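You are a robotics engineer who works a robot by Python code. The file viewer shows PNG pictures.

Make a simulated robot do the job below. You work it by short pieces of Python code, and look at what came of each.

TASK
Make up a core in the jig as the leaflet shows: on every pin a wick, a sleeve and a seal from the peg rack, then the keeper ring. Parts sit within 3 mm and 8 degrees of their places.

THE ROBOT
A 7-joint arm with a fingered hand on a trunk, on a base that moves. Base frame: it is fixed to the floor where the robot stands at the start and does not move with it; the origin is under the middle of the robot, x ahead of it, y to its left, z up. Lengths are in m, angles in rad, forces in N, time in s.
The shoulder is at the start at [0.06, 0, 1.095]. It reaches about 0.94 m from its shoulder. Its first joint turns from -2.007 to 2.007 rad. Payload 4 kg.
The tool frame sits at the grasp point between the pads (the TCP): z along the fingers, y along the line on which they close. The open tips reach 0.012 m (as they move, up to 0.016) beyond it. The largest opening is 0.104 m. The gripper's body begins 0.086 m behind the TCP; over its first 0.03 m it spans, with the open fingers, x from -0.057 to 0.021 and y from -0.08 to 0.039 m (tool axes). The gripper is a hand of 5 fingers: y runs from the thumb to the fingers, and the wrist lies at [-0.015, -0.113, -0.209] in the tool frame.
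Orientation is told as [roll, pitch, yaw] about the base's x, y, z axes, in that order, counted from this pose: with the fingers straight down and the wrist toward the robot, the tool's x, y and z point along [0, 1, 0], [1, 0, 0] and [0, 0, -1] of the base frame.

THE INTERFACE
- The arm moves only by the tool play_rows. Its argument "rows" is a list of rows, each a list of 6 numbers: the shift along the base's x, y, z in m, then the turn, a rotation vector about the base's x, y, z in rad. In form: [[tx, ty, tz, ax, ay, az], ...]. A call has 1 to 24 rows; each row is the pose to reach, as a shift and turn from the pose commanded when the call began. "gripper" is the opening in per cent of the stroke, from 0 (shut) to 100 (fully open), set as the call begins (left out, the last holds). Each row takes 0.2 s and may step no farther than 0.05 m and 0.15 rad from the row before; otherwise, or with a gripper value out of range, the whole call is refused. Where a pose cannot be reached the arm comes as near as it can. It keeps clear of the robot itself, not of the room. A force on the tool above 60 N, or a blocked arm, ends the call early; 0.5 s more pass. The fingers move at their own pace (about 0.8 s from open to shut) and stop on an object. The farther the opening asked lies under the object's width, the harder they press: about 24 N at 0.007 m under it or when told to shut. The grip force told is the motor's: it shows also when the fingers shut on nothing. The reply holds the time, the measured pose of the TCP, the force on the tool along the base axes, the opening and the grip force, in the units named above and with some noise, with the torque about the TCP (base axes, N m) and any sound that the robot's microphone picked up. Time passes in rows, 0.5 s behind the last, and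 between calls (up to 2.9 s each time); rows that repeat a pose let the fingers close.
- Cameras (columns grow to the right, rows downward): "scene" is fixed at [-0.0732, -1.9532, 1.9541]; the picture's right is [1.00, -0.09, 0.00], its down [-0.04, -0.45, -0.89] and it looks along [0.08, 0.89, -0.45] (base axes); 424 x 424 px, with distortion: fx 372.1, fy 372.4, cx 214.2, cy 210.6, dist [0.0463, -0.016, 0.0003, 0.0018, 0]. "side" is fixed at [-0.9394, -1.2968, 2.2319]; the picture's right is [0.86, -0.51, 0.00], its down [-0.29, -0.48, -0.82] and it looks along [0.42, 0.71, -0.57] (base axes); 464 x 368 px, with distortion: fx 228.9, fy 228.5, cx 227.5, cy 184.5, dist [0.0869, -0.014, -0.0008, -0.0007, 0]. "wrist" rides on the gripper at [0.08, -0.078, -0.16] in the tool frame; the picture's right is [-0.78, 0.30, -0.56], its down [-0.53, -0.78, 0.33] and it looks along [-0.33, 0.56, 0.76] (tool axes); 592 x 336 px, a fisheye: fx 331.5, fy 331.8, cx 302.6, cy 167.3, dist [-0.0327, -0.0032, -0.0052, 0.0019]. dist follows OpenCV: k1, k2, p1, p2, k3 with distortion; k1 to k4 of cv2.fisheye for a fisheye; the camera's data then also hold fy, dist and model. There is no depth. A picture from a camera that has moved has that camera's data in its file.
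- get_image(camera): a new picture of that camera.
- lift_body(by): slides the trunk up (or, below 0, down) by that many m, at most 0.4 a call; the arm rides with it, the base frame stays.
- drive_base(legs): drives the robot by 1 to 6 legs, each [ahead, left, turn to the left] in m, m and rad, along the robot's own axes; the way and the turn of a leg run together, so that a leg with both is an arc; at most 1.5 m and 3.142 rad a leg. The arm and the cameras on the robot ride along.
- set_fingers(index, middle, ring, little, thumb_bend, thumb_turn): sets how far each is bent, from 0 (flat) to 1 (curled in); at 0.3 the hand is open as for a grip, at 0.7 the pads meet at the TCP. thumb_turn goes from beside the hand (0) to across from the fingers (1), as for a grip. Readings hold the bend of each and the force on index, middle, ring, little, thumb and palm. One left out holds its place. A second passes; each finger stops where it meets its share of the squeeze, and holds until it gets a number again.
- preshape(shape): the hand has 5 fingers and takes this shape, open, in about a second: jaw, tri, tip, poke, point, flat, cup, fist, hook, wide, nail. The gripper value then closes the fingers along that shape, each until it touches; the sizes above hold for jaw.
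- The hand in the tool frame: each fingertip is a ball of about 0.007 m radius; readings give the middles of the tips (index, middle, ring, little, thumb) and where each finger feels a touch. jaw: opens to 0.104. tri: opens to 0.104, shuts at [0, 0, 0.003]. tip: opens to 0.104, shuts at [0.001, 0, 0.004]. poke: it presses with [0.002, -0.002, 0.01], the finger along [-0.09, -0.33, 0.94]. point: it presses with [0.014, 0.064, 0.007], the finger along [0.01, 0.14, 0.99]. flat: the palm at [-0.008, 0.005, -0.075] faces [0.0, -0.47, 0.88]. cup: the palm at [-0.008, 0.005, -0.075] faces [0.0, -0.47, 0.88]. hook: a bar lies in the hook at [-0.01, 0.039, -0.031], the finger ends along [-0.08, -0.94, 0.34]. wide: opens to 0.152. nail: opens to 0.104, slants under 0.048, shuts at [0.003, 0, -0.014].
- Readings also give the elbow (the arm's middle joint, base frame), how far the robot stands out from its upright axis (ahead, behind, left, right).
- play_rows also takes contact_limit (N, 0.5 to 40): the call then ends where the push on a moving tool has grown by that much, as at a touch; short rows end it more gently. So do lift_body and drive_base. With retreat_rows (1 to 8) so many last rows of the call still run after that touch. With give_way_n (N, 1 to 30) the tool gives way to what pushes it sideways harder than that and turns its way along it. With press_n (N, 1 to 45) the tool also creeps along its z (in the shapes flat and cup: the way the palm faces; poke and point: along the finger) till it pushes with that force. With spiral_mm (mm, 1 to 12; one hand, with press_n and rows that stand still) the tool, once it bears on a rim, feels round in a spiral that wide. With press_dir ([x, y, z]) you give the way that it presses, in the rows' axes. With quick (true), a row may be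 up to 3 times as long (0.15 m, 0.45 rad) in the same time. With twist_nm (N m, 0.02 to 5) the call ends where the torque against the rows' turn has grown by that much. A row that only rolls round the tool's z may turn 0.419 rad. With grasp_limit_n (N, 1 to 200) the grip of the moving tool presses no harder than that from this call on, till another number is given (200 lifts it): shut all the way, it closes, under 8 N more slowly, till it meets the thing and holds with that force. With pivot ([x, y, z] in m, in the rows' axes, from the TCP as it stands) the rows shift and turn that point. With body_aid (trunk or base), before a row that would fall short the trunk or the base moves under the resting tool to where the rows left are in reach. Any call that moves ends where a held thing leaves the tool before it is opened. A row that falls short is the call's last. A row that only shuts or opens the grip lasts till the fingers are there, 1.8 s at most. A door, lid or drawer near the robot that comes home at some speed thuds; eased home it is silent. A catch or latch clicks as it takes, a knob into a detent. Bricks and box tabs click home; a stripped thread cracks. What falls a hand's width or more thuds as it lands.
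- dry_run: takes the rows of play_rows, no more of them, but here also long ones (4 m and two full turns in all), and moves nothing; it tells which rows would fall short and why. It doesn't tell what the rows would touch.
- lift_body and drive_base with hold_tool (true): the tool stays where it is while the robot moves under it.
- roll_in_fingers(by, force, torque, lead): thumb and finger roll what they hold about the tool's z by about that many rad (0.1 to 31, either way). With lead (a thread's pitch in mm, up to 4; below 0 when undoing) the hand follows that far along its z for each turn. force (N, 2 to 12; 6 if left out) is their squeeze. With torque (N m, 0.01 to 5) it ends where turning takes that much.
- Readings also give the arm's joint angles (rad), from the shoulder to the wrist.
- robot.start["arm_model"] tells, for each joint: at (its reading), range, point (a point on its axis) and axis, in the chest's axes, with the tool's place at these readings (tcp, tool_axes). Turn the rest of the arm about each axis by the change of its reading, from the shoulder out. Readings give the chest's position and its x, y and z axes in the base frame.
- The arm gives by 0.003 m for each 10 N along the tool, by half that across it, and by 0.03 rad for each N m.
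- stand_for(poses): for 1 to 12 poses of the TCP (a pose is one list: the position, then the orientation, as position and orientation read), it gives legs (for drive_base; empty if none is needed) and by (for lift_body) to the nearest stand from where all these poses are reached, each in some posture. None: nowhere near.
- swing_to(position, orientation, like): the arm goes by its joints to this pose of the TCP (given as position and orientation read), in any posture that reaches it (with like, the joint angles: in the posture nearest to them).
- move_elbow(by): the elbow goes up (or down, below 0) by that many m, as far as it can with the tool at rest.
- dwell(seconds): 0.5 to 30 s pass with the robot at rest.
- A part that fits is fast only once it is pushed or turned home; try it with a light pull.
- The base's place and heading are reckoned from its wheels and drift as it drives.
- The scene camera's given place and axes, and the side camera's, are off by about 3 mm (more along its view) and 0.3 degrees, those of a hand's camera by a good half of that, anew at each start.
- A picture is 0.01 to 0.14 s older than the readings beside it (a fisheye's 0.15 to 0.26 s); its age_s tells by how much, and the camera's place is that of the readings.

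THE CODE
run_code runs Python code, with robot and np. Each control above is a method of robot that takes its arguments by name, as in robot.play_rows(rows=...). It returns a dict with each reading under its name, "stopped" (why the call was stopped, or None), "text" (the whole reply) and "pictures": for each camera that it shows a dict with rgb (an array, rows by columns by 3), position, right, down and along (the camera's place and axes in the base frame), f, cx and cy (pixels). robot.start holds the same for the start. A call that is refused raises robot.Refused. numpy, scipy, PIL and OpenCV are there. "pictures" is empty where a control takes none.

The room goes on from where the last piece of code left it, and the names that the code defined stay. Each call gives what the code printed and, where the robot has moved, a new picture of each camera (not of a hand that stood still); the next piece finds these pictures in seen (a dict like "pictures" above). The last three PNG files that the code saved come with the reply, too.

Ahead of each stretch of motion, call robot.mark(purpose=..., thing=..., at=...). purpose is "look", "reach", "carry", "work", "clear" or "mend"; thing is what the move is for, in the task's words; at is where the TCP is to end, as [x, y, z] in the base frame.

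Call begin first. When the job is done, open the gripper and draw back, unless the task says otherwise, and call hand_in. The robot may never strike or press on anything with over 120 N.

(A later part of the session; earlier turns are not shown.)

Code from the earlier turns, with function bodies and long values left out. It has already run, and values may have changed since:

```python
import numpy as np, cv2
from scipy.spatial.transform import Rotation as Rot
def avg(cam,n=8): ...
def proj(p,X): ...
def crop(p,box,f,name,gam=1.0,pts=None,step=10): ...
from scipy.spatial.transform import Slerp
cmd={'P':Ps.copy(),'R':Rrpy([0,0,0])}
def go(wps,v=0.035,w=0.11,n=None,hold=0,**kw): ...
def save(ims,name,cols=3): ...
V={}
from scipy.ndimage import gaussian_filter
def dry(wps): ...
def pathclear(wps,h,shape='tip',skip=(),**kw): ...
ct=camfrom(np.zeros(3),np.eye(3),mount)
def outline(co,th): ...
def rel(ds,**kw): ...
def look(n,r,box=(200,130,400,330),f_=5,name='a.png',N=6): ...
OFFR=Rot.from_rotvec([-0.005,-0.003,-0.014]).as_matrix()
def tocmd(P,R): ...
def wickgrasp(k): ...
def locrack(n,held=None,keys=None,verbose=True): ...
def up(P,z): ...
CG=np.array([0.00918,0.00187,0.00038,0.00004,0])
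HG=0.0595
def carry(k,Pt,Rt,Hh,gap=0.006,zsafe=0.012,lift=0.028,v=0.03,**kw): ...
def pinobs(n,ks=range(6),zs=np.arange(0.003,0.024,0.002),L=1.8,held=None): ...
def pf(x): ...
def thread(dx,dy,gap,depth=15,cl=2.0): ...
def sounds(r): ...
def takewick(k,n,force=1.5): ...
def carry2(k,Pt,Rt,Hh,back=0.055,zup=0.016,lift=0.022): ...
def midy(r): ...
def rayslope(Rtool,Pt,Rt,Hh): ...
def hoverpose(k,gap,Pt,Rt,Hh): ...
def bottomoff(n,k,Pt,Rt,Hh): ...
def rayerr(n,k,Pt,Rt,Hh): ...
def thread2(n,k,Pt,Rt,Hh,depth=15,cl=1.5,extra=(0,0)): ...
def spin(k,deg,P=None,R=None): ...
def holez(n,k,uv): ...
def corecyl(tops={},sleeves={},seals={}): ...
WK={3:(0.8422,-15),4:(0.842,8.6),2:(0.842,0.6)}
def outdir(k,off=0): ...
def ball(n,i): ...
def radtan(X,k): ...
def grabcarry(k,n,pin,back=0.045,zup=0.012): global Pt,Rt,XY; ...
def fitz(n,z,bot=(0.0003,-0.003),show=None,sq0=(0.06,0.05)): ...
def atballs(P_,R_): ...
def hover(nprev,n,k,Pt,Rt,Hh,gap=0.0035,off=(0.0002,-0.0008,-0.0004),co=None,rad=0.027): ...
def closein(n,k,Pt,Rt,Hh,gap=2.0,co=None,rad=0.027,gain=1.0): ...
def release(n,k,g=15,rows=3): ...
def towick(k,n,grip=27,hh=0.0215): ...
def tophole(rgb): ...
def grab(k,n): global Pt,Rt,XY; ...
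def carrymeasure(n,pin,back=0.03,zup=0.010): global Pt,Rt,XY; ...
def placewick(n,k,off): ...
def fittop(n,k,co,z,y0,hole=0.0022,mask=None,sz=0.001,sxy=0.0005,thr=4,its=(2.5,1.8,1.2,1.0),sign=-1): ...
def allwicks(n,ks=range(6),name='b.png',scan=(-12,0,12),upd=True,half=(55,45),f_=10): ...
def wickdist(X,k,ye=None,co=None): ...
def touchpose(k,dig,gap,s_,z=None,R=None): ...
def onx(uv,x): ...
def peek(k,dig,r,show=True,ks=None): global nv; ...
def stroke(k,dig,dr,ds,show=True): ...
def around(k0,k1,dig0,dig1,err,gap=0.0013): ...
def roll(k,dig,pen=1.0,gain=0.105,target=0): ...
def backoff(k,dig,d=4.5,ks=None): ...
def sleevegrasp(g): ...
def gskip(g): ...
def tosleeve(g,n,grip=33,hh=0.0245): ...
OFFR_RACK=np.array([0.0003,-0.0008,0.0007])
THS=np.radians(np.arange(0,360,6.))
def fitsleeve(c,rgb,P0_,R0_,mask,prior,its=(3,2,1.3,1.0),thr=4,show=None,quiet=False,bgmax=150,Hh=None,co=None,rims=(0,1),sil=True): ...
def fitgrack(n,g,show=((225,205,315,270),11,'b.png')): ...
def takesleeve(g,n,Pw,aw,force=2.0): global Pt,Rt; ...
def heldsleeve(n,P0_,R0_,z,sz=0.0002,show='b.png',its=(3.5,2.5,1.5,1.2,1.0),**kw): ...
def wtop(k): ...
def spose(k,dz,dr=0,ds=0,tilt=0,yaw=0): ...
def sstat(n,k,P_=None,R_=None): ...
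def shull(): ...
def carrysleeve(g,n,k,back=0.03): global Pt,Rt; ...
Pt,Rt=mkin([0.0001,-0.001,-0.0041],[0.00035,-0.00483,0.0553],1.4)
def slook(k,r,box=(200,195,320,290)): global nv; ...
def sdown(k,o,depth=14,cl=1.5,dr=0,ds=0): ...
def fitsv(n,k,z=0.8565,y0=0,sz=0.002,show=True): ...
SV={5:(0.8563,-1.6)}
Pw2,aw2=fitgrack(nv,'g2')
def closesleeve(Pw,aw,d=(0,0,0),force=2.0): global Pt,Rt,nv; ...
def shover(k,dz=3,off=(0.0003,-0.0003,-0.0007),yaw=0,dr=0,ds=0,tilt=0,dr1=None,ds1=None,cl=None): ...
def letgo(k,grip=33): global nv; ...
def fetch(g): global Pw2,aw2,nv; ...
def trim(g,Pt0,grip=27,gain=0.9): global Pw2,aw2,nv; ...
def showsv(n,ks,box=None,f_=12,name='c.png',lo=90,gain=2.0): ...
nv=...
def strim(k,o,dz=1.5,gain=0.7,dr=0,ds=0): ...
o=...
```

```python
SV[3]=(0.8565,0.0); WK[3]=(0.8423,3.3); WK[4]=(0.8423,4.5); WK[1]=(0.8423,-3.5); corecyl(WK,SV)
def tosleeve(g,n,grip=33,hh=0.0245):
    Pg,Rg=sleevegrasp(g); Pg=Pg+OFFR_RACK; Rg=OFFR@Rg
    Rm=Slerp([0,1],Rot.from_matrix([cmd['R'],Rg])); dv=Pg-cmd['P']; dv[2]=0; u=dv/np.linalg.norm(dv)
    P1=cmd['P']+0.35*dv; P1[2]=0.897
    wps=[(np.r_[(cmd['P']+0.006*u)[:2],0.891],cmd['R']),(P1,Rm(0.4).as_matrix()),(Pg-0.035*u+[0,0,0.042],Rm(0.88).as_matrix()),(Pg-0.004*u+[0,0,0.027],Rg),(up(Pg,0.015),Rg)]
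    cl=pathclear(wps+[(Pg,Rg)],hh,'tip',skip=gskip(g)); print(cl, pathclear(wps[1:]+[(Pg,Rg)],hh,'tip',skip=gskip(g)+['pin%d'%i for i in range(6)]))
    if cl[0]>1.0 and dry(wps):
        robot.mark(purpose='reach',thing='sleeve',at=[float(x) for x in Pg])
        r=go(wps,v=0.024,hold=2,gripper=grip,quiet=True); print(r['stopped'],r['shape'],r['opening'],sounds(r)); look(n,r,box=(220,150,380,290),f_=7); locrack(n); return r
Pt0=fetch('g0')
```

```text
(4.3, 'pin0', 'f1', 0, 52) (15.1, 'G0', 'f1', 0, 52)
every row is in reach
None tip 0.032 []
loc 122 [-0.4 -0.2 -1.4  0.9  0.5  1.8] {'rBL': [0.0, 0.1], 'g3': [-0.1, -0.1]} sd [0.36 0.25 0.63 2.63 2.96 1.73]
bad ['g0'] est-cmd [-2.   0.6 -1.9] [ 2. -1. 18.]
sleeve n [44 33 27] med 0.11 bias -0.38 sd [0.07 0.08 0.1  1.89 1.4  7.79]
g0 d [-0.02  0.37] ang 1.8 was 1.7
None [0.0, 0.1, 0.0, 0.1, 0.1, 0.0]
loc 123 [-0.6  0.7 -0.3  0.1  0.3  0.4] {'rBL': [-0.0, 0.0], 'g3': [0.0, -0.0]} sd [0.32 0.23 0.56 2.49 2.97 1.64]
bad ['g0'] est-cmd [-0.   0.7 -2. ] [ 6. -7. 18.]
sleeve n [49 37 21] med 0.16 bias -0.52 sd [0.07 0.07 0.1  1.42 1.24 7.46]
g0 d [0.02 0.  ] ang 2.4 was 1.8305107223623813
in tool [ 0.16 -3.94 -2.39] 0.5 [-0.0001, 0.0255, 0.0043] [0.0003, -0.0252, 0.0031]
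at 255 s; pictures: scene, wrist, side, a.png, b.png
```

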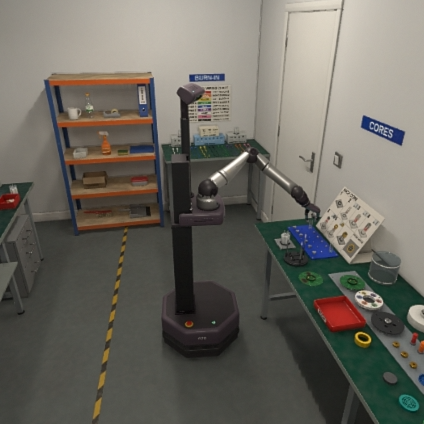

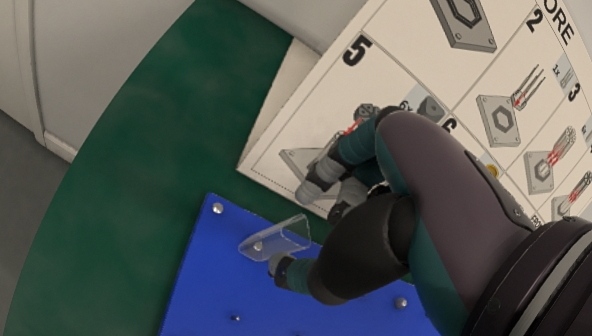

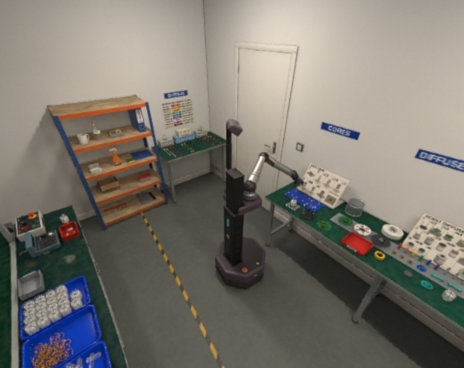

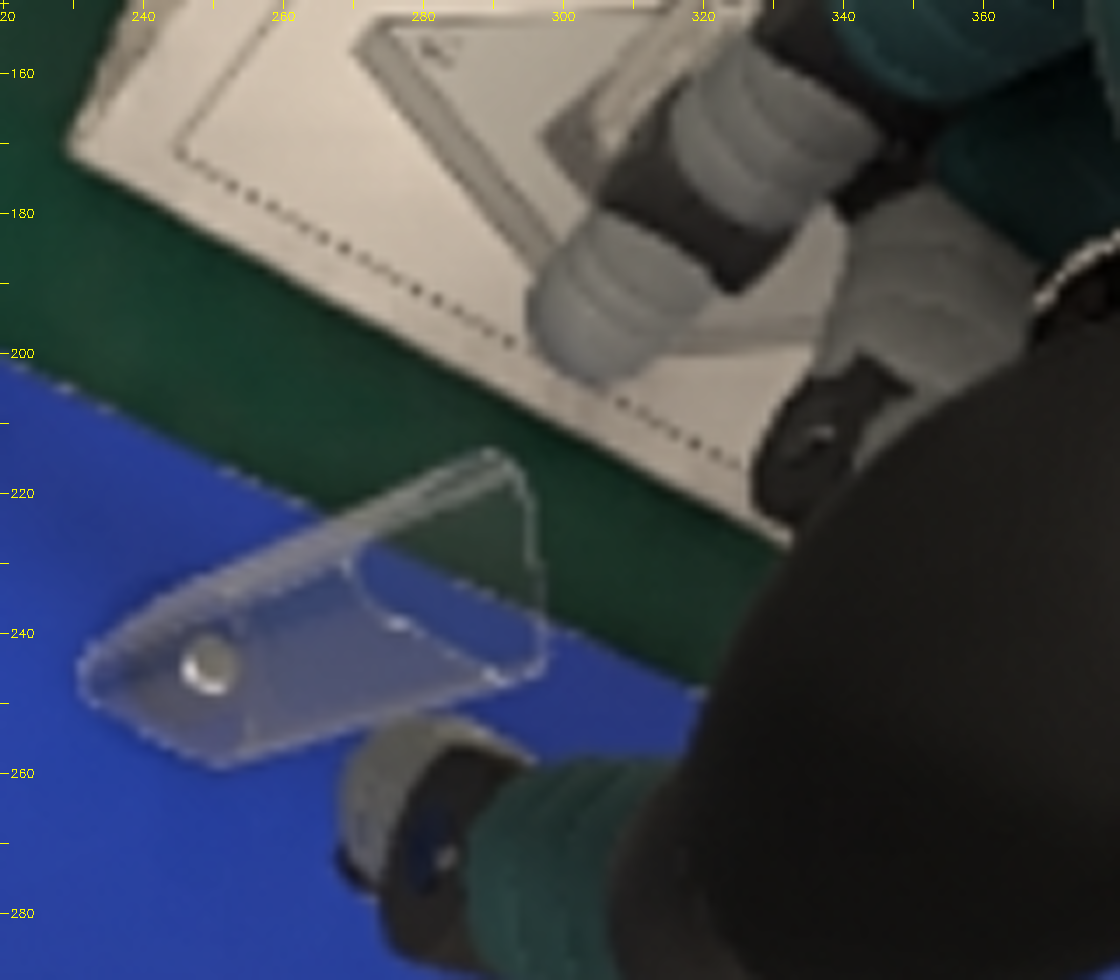

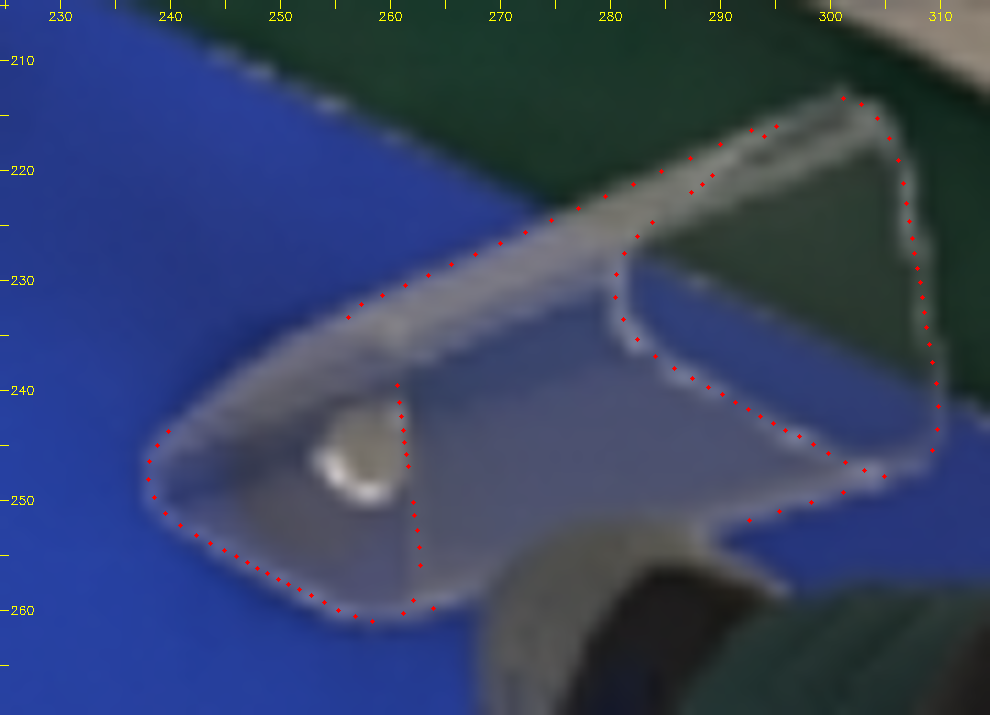

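```python
r=closesleeve(Pw2,aw2,d=V[nv]['R']@[0,-1.2,0])
if min(r['finger forces'][0],r['finger forces'][4])>0.8 and Rt[2,2]<-0.997 and abs(Pt[0])<0.002:
    r=carrysleeve('g0',nv,1); nv+=1
```

```text
None 0.0141 [2.2, 0.0, 0.0, 0.0, 2.2, 0.0] [-0.0002, 0.0148, 0.004] [0.0009, -0.0153, 0.0032] []
loc 124 [-0.5  0.2 -1.7  1.3  0.4  1.8] {'rBL': [0.0, 0.1], 'g3': [-0.1, -0.1]} sd [0.34 0.23 0.63 2.68 2.98 1.73]
bad ['g0'] est-cmd [ 0.5  1.  -2.4] [ 7. -7. 20.]
before [-0.13 -3.22 -2.83]
sleeve n [37 36 18] med 0.1 bias -0.26 sd [0.13 0.1  0.19 1.41 2.06 8.32]
held top [-0.41 -1.25 -2.79] bottom [-0.69 -4.88 56.59] yaw 0.5 at balls [-0.44 -1.64]
(52.1, 'leaflet', 'f2', 0, 44)
sleeve clearance (20.7, 'pin0', 'sl')
every row is in reach
None 0.0153 [2.4, 0.1, 0.1, 0.0, 2.5, 0.0] [] [-0.0002, 0.0148, 0.004] [0.0009, -0.0153, 0.0032]
locjig 125 n [ 7 21 10  0  0  0  0  0  0  0] lm 8 med 0.07 d [ 0.4 -0.2 -0.8  1.9 -0.2  0.2] est-cmd [ 0.9  0.8 -0.9] [ 4.  2. 12.]
sleeve n [36 43 17] med 0.13 bias -0.3 sd [0.14 0.11 0.21 1.54 2.11 8.45]
held top [-0.72 -0.41 -2.87] bottom [-0.62 -5.19 56.44] yaw -2.0 at balls [-0.71 -0.93]
bottom (rad,tan,z) [ 14.53 -27.75  37.26] tilt (out,tan) [ 0.3 -1.1] yaw -2.6
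at 259 s; pictures: scene, wrist, side, a.png, b.png
```

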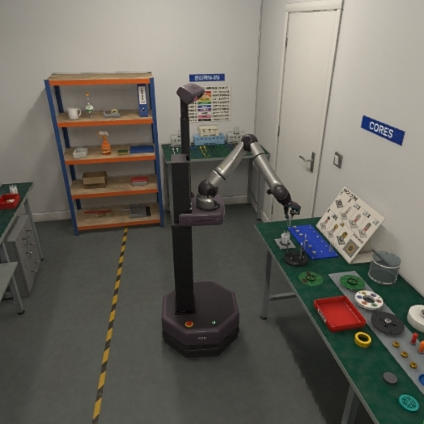

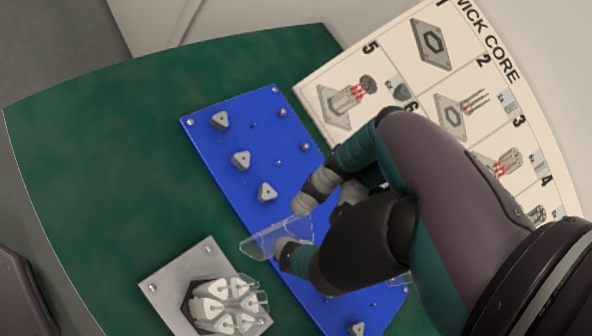

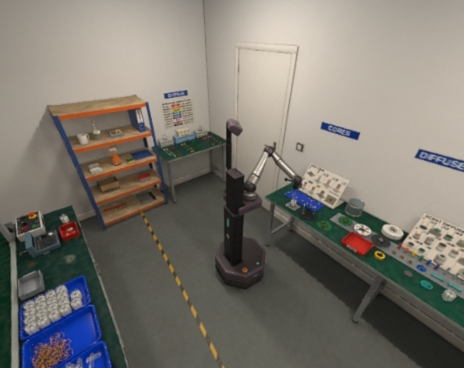

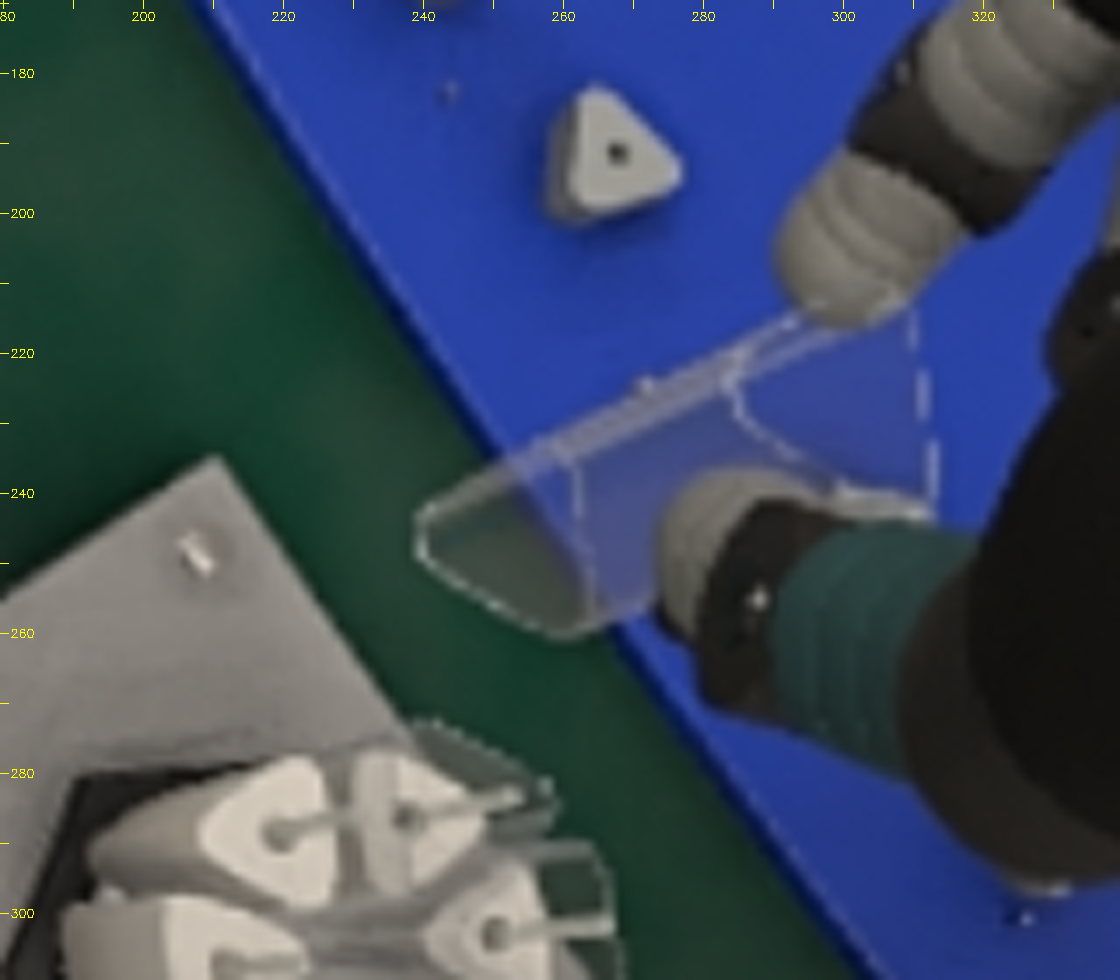

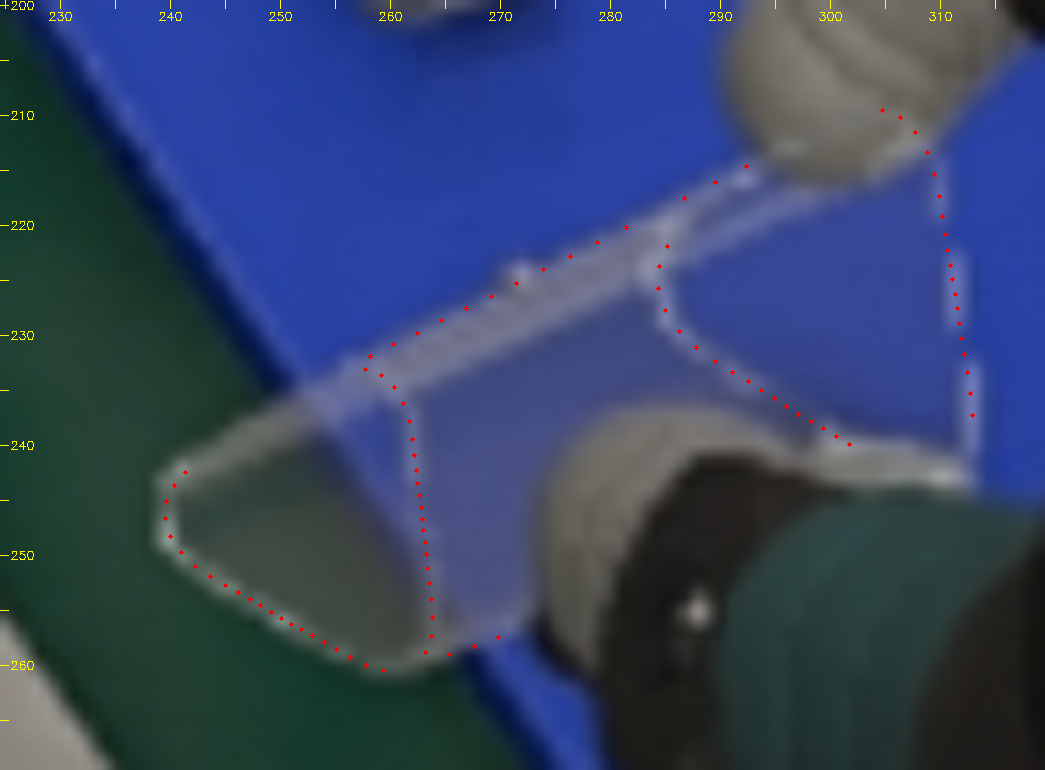

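```python
r,o=shover(1,dz=3.3,off=(0.0008,0.0002,0.0001),yaw=-1.0,dr=0.1,ds=0.15,dr1=1.2,ds1=2.0)
Pn,Rn=heldsleeve(nv,Pt,Rt,Pt[2],its=(2,1.5,1.0),bgmax=135); sstat(nv,1,Pn,Rn)
```

```text
None [-0.3, -0.3, -0.3] [2.3, 0.1, 0.0, 0.1, 2.4, 0.0] []
locjig 126 n [ 5 21 17 11  0  0  0  0  0  0] lm 8 med 0.08 d [-0.9  0.6 -0.3  1.1  1.7  0.3] est-cmd [-1.5 -0.4 -0. ] [ 4.  7. 14.]
bottom (rad,tan,z) [-0.02  1.13  3.37] tilt (out,tan) [ 0.  -0.3] yaw -0.9
sleeve n [33  5 17] med 0.17 bias 0.04 sd [ 0.15  0.14  0.2   3.85  5.03 14.1 ]
held top [-0.77 -0.33 -2.87] bottom [-1.21 -5.02 56.44] yaw -3.1 at balls [-0.82 -0.84]
bottom (rad,tan,z) [-0.44  0.68  3.38] tilt (out,tan) [0.4 0.1] yaw -2.0
at 261 s; pictures: scene, wrist, side, a.png, b.png
```

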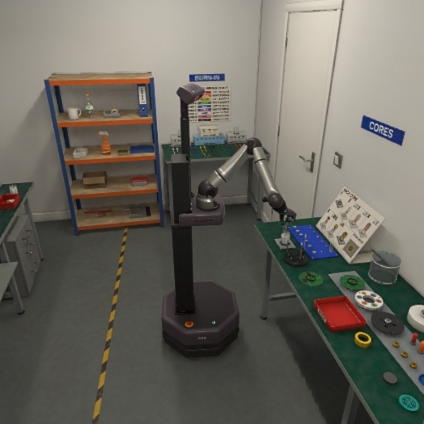

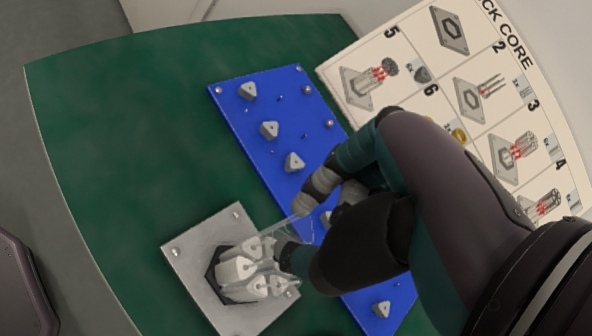

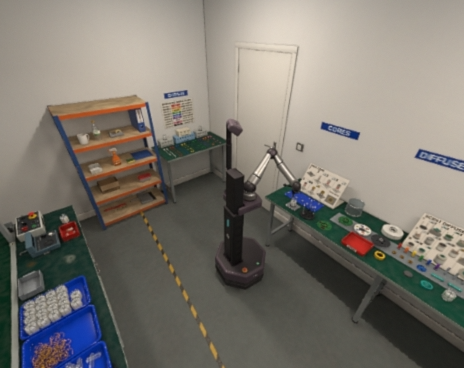

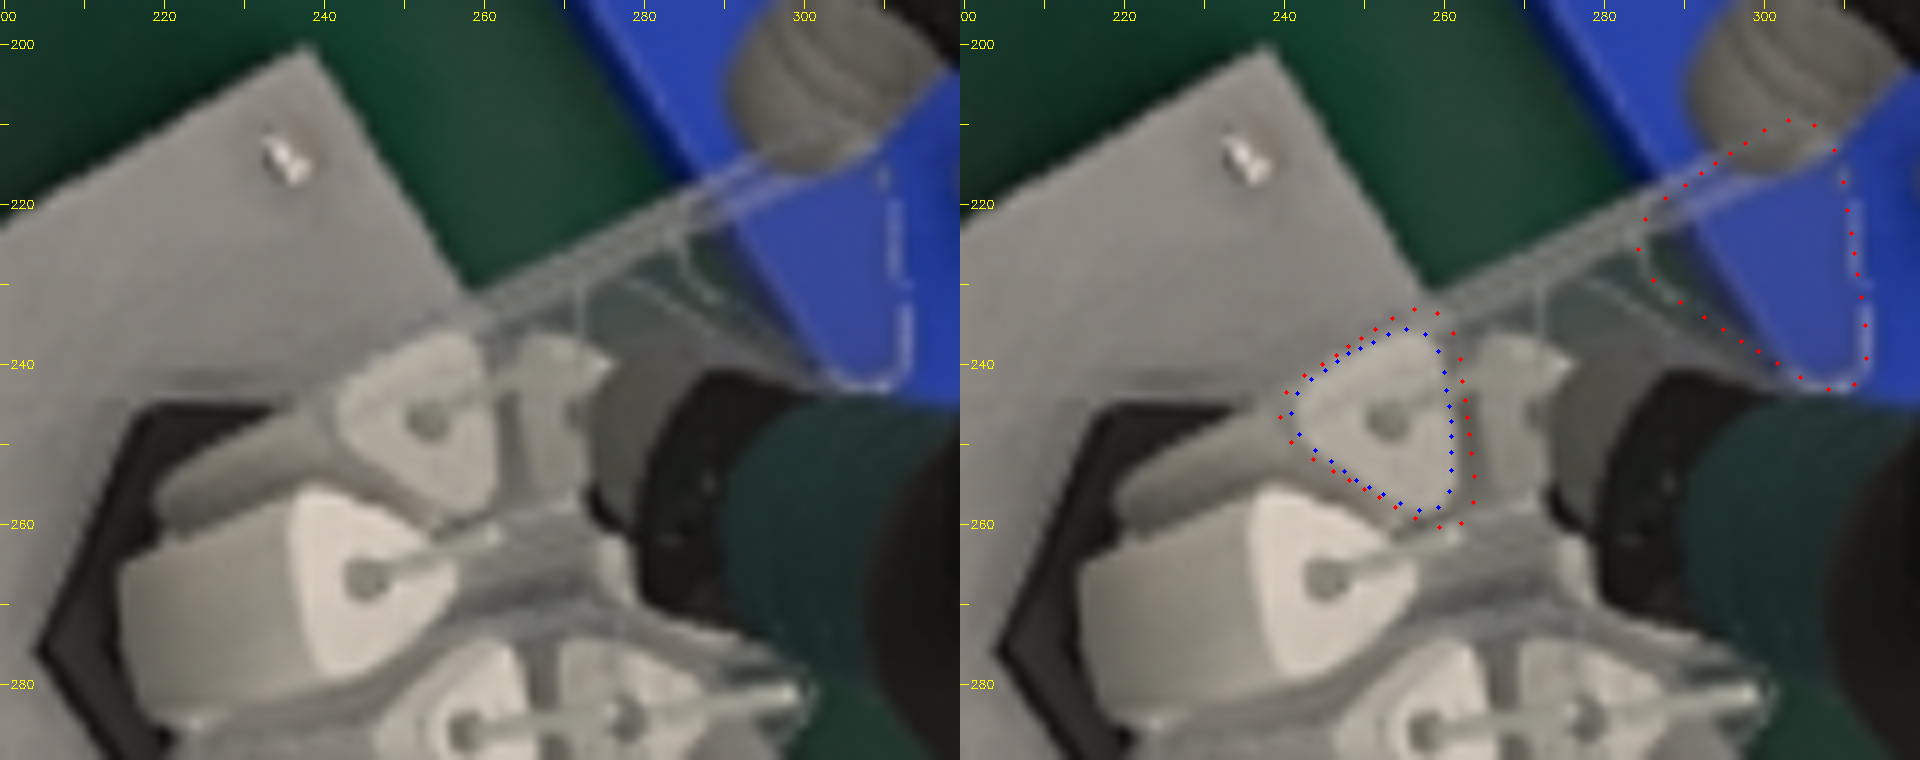

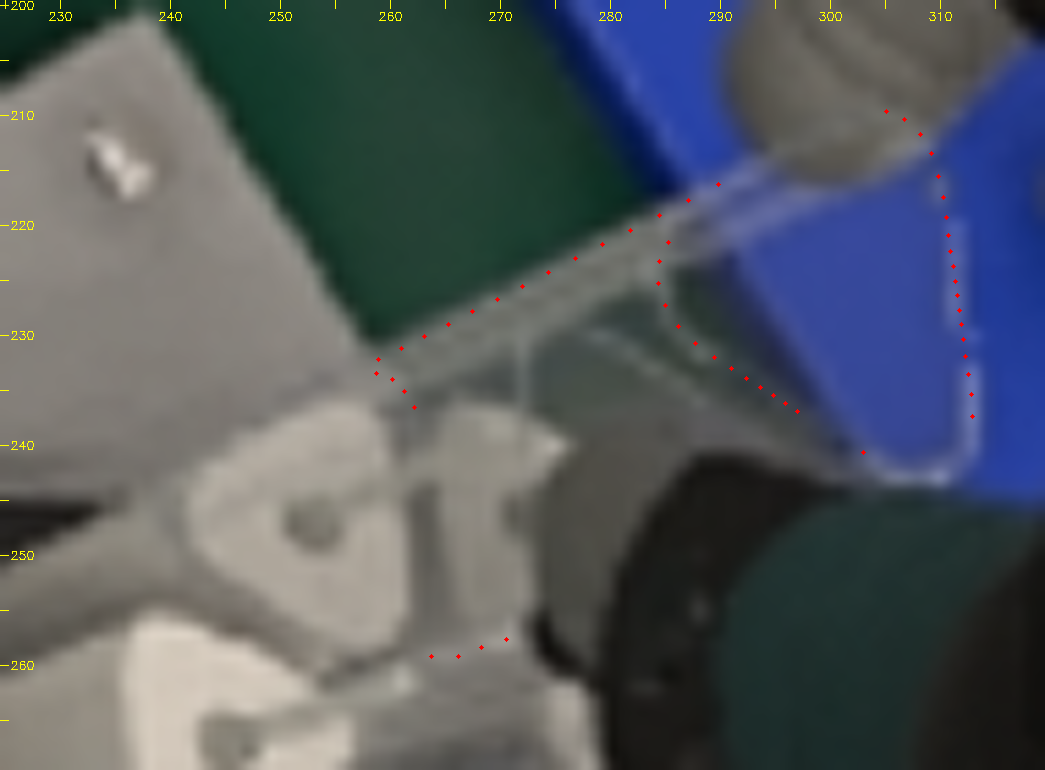

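```python
r,o=strim(1,o,gain=0.5,dr=-0.2)
if np.hypot(o[0]+0.2,o[1])<0.5: r,o=sdown(1,o,depth=11.5,cl=1.2,dr=-0.2+0.4*(o[0]+0.2),ds=0.4*o[1])
```

```text
locjig 127 n [ 5 21 16 11  0  0  0  0  0  0] lm 8 med 0.07 d [-0.1 -0.5 -0.1 -0.   0.7  1.4] est-cmd [-1.1 -0.3 -0.6] [ 3.  5. 14.]
bottom (rad,tan,z) [-0.13  0.11  0.97] tilt (out,tan) [ 0.  -0.2] yaw -0.9
stopped in row 5: the force on the tool changed by as much as was asked; the commanded pose now lies on the row's line, as far along as the tool got [0.3, 0.1, 0.7] None [2.0, 0.0, 0.0, 0.0, 1.9, 0.1] []
locjig 128 n [ 5 21 17 11  0  0  1  1  0  0] lm 8 med 0.09 d [-0.6 -0.1 -1.4  2.4  2.8  1.7] est-cmd [-1.   0.6 -1. ] [ 5.  7. 14.]
bottom (rad,tan,z) [-1.12  0.19 -0.8 ] tilt (out,tan) [-0.1 -0.3] yaw -0.9
at 263 s; pictures: scene, wrist, side, a.png
```

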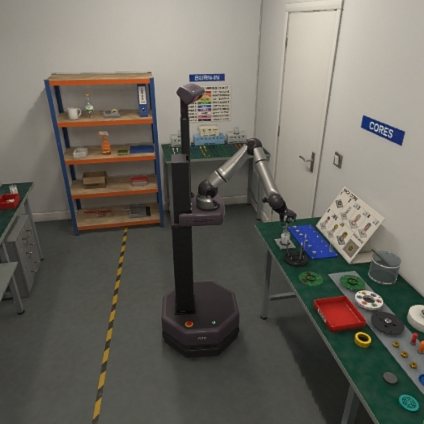

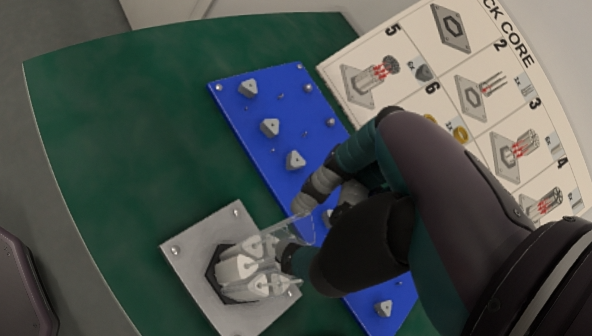

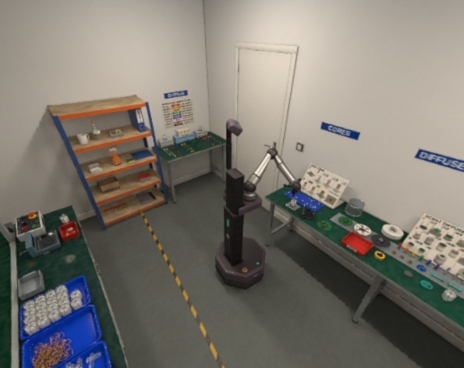

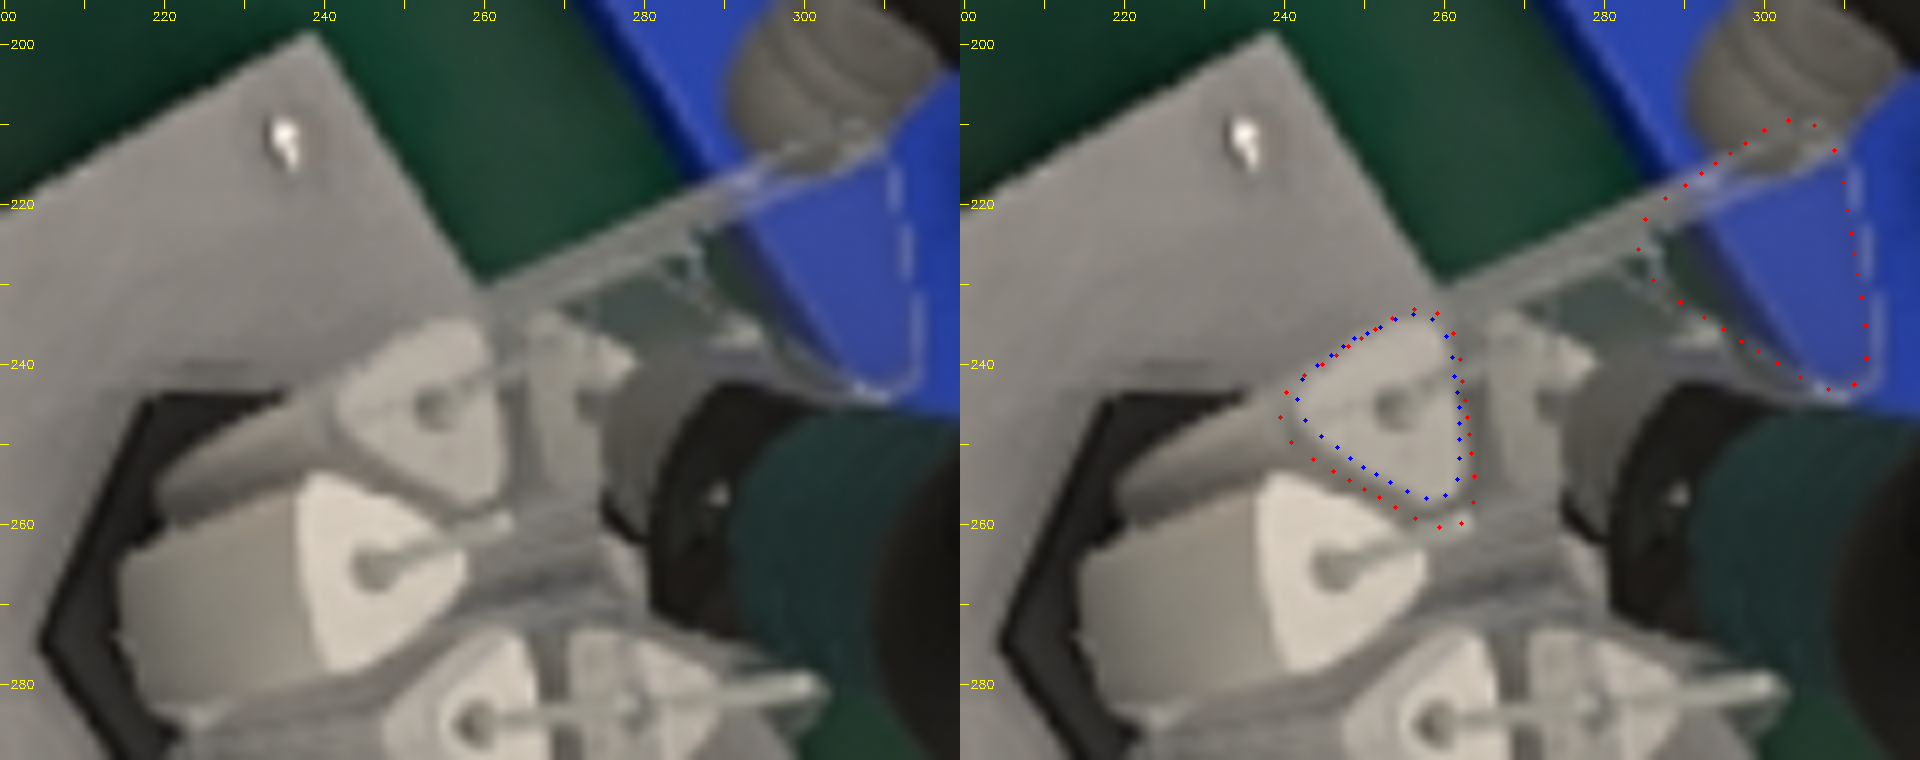

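```python
robot.mark(purpose='mend',thing='sleeve',at=[float(x) for x in cmd['P']+[0,0,0.002]])
r=rel([np.array([0,0,1.6])+0.3*outdir(1),np.array([0,0,2.0])+0.9*outdir(1),np.array([0,0,2.0])+0.9*outdir(1)],quiet=True); print(r['finger forces'],r['ft_force'])
o=slook(1,r)
Pn,Rn=heldsleeve(nv,Pt,Rt,Pt[2],its=(2,1.5,1.0),bgmax=135); sstat(nv,1,Pn,Rn)
g_=V[nv]['W']['rgb'].astype(float); box=(232,222,282,270)
im=np.clip((g_-105)*3,0,255).astype(np.uint8); im0=np.clip((V[127]['W']['rgb'].astype(float)-105)*3,0,255).astype(np.uint8)
rim=proj(ct,outline(CG,THS[::2])[0]@Rt.T+Pt-HG*Rt[:,2])
save([crop(im0,box,12,None),crop(im,box,12,None),crop(im,box,12,None,pts=rim)],'c.png',cols=3)
```

```text
[2.0, 0.1, 0.0, 0.0, 2.0, 0.0] [-0.2, -0.4, 0.1]
locjig 129 n [ 5 21 16 11  0  0  0  0  0  0] lm 8 med 0.11 d [-0.7 -0.9 -0.3  1.1 -0.   0.4] est-cmd [-1.2  0.8 -0.9] [ 3.  5. 14.]
bottom (rad,tan,z) [-0.13  0.24  1.3 ] tilt (out,tan) [ 0.1 -0.2] yaw -0.9
sleeve n [33  4 17] med 0.12 bias 0.27 sd [ 0.14  0.12  0.2   2.94  4.99 14.29]
held top [-0.54 -1.18 -2.85] bottom [-1.82 -3.26 56.6 ] yaw -6.7 at balls [-0.68 -1.4 ]
bottom (rad,tan,z) [-0.16 -2.04  1.3 ] tilt (out,tan) [-0.1  2.7] yaw -5.6
at 264 s; pictures: scene, wrist, side, a.png, b.png, c.png
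```

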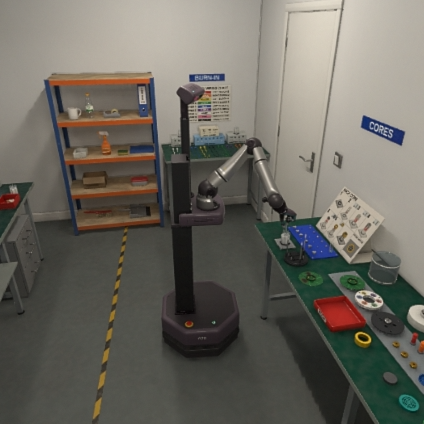

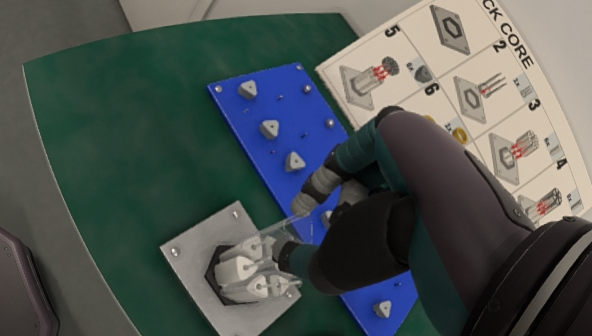

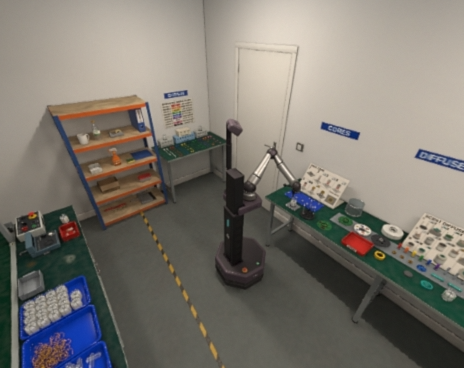

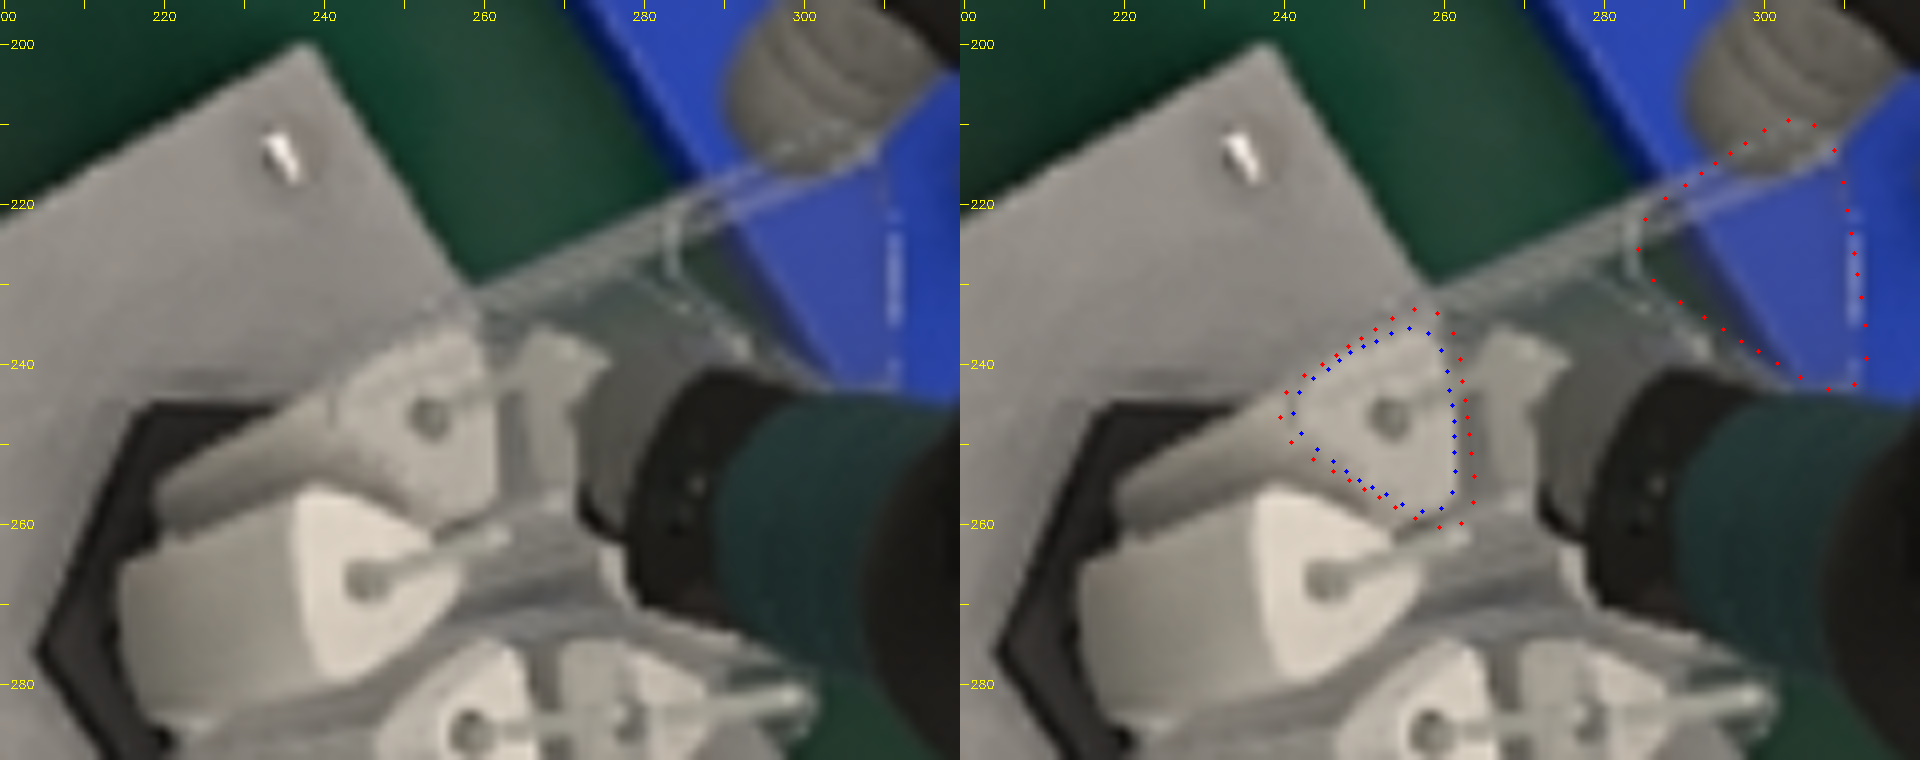

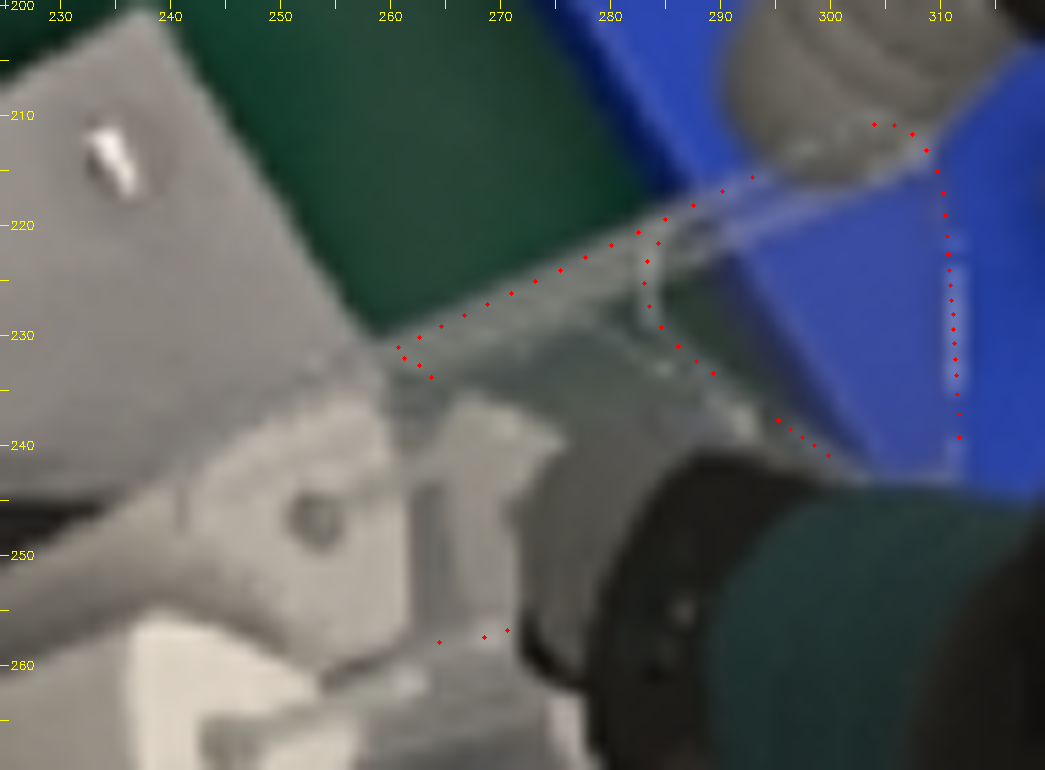

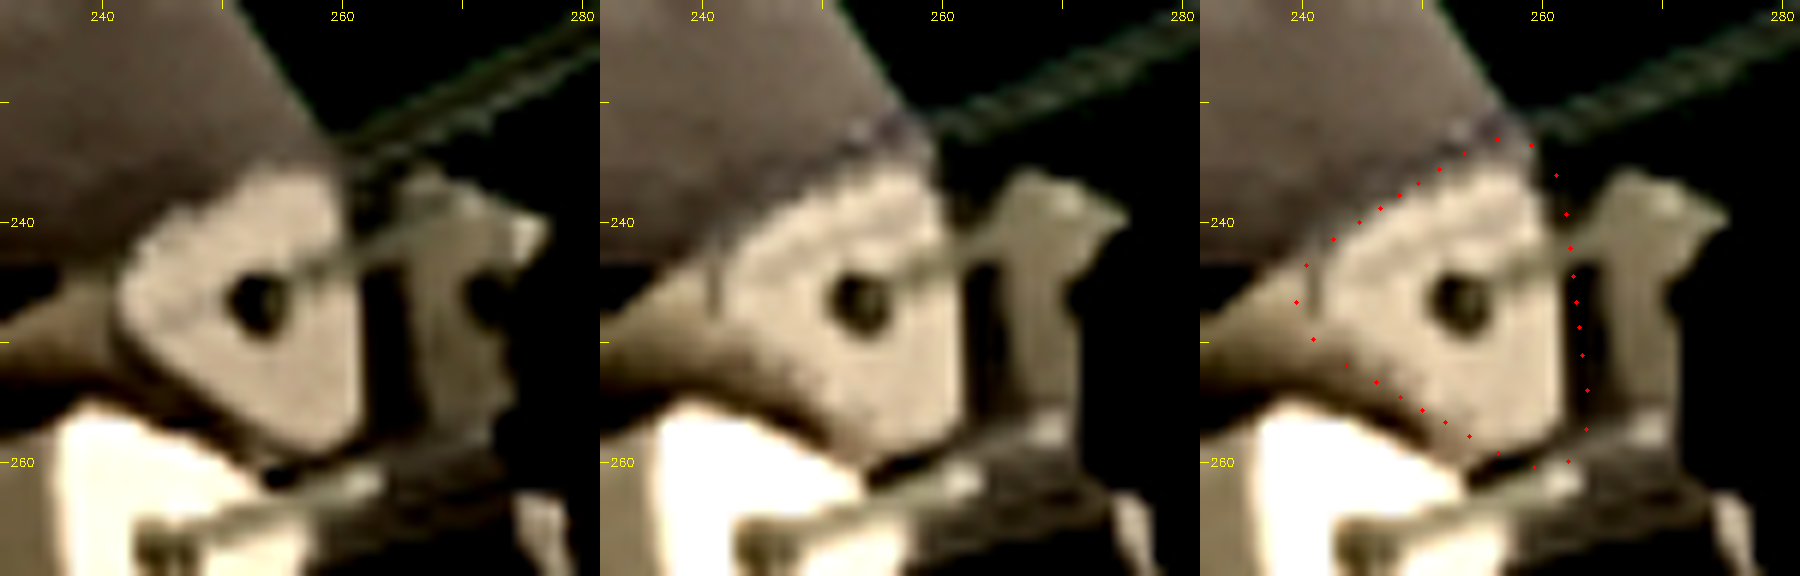

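```python
W=avg('wrist',16); V[nv]['W']=W; V[nv]['c']['rgb']=W['rgb']
def hp(im,s1=0.6,s2=2.5,gain=7):
    g=im.astype(float).mean(2); d=gaussian_filter(g,s1)-gaussian_filter(g,s2); return np.repeat(np.clip(128+gain*d,0,255).astype(np.uint8)[...,None],3,2)
box=(230,205,320,270)
rimn=proj(ct,outline(CG,THS[::2])[0]@Rn.T+Pn-HG*Rn[:,2])
save([crop(hp(V[127]['W']['rgb']),box,10,None),crop(hp(W['rgb']),box,10,None),crop(hp(V[125]['W']['rgb']),box,10,None),crop(hp(W['rgb']),box,10,None,pts=rimn)],'c.png',cols=2)
```

```text
at 264 s; pictures: c.png
```

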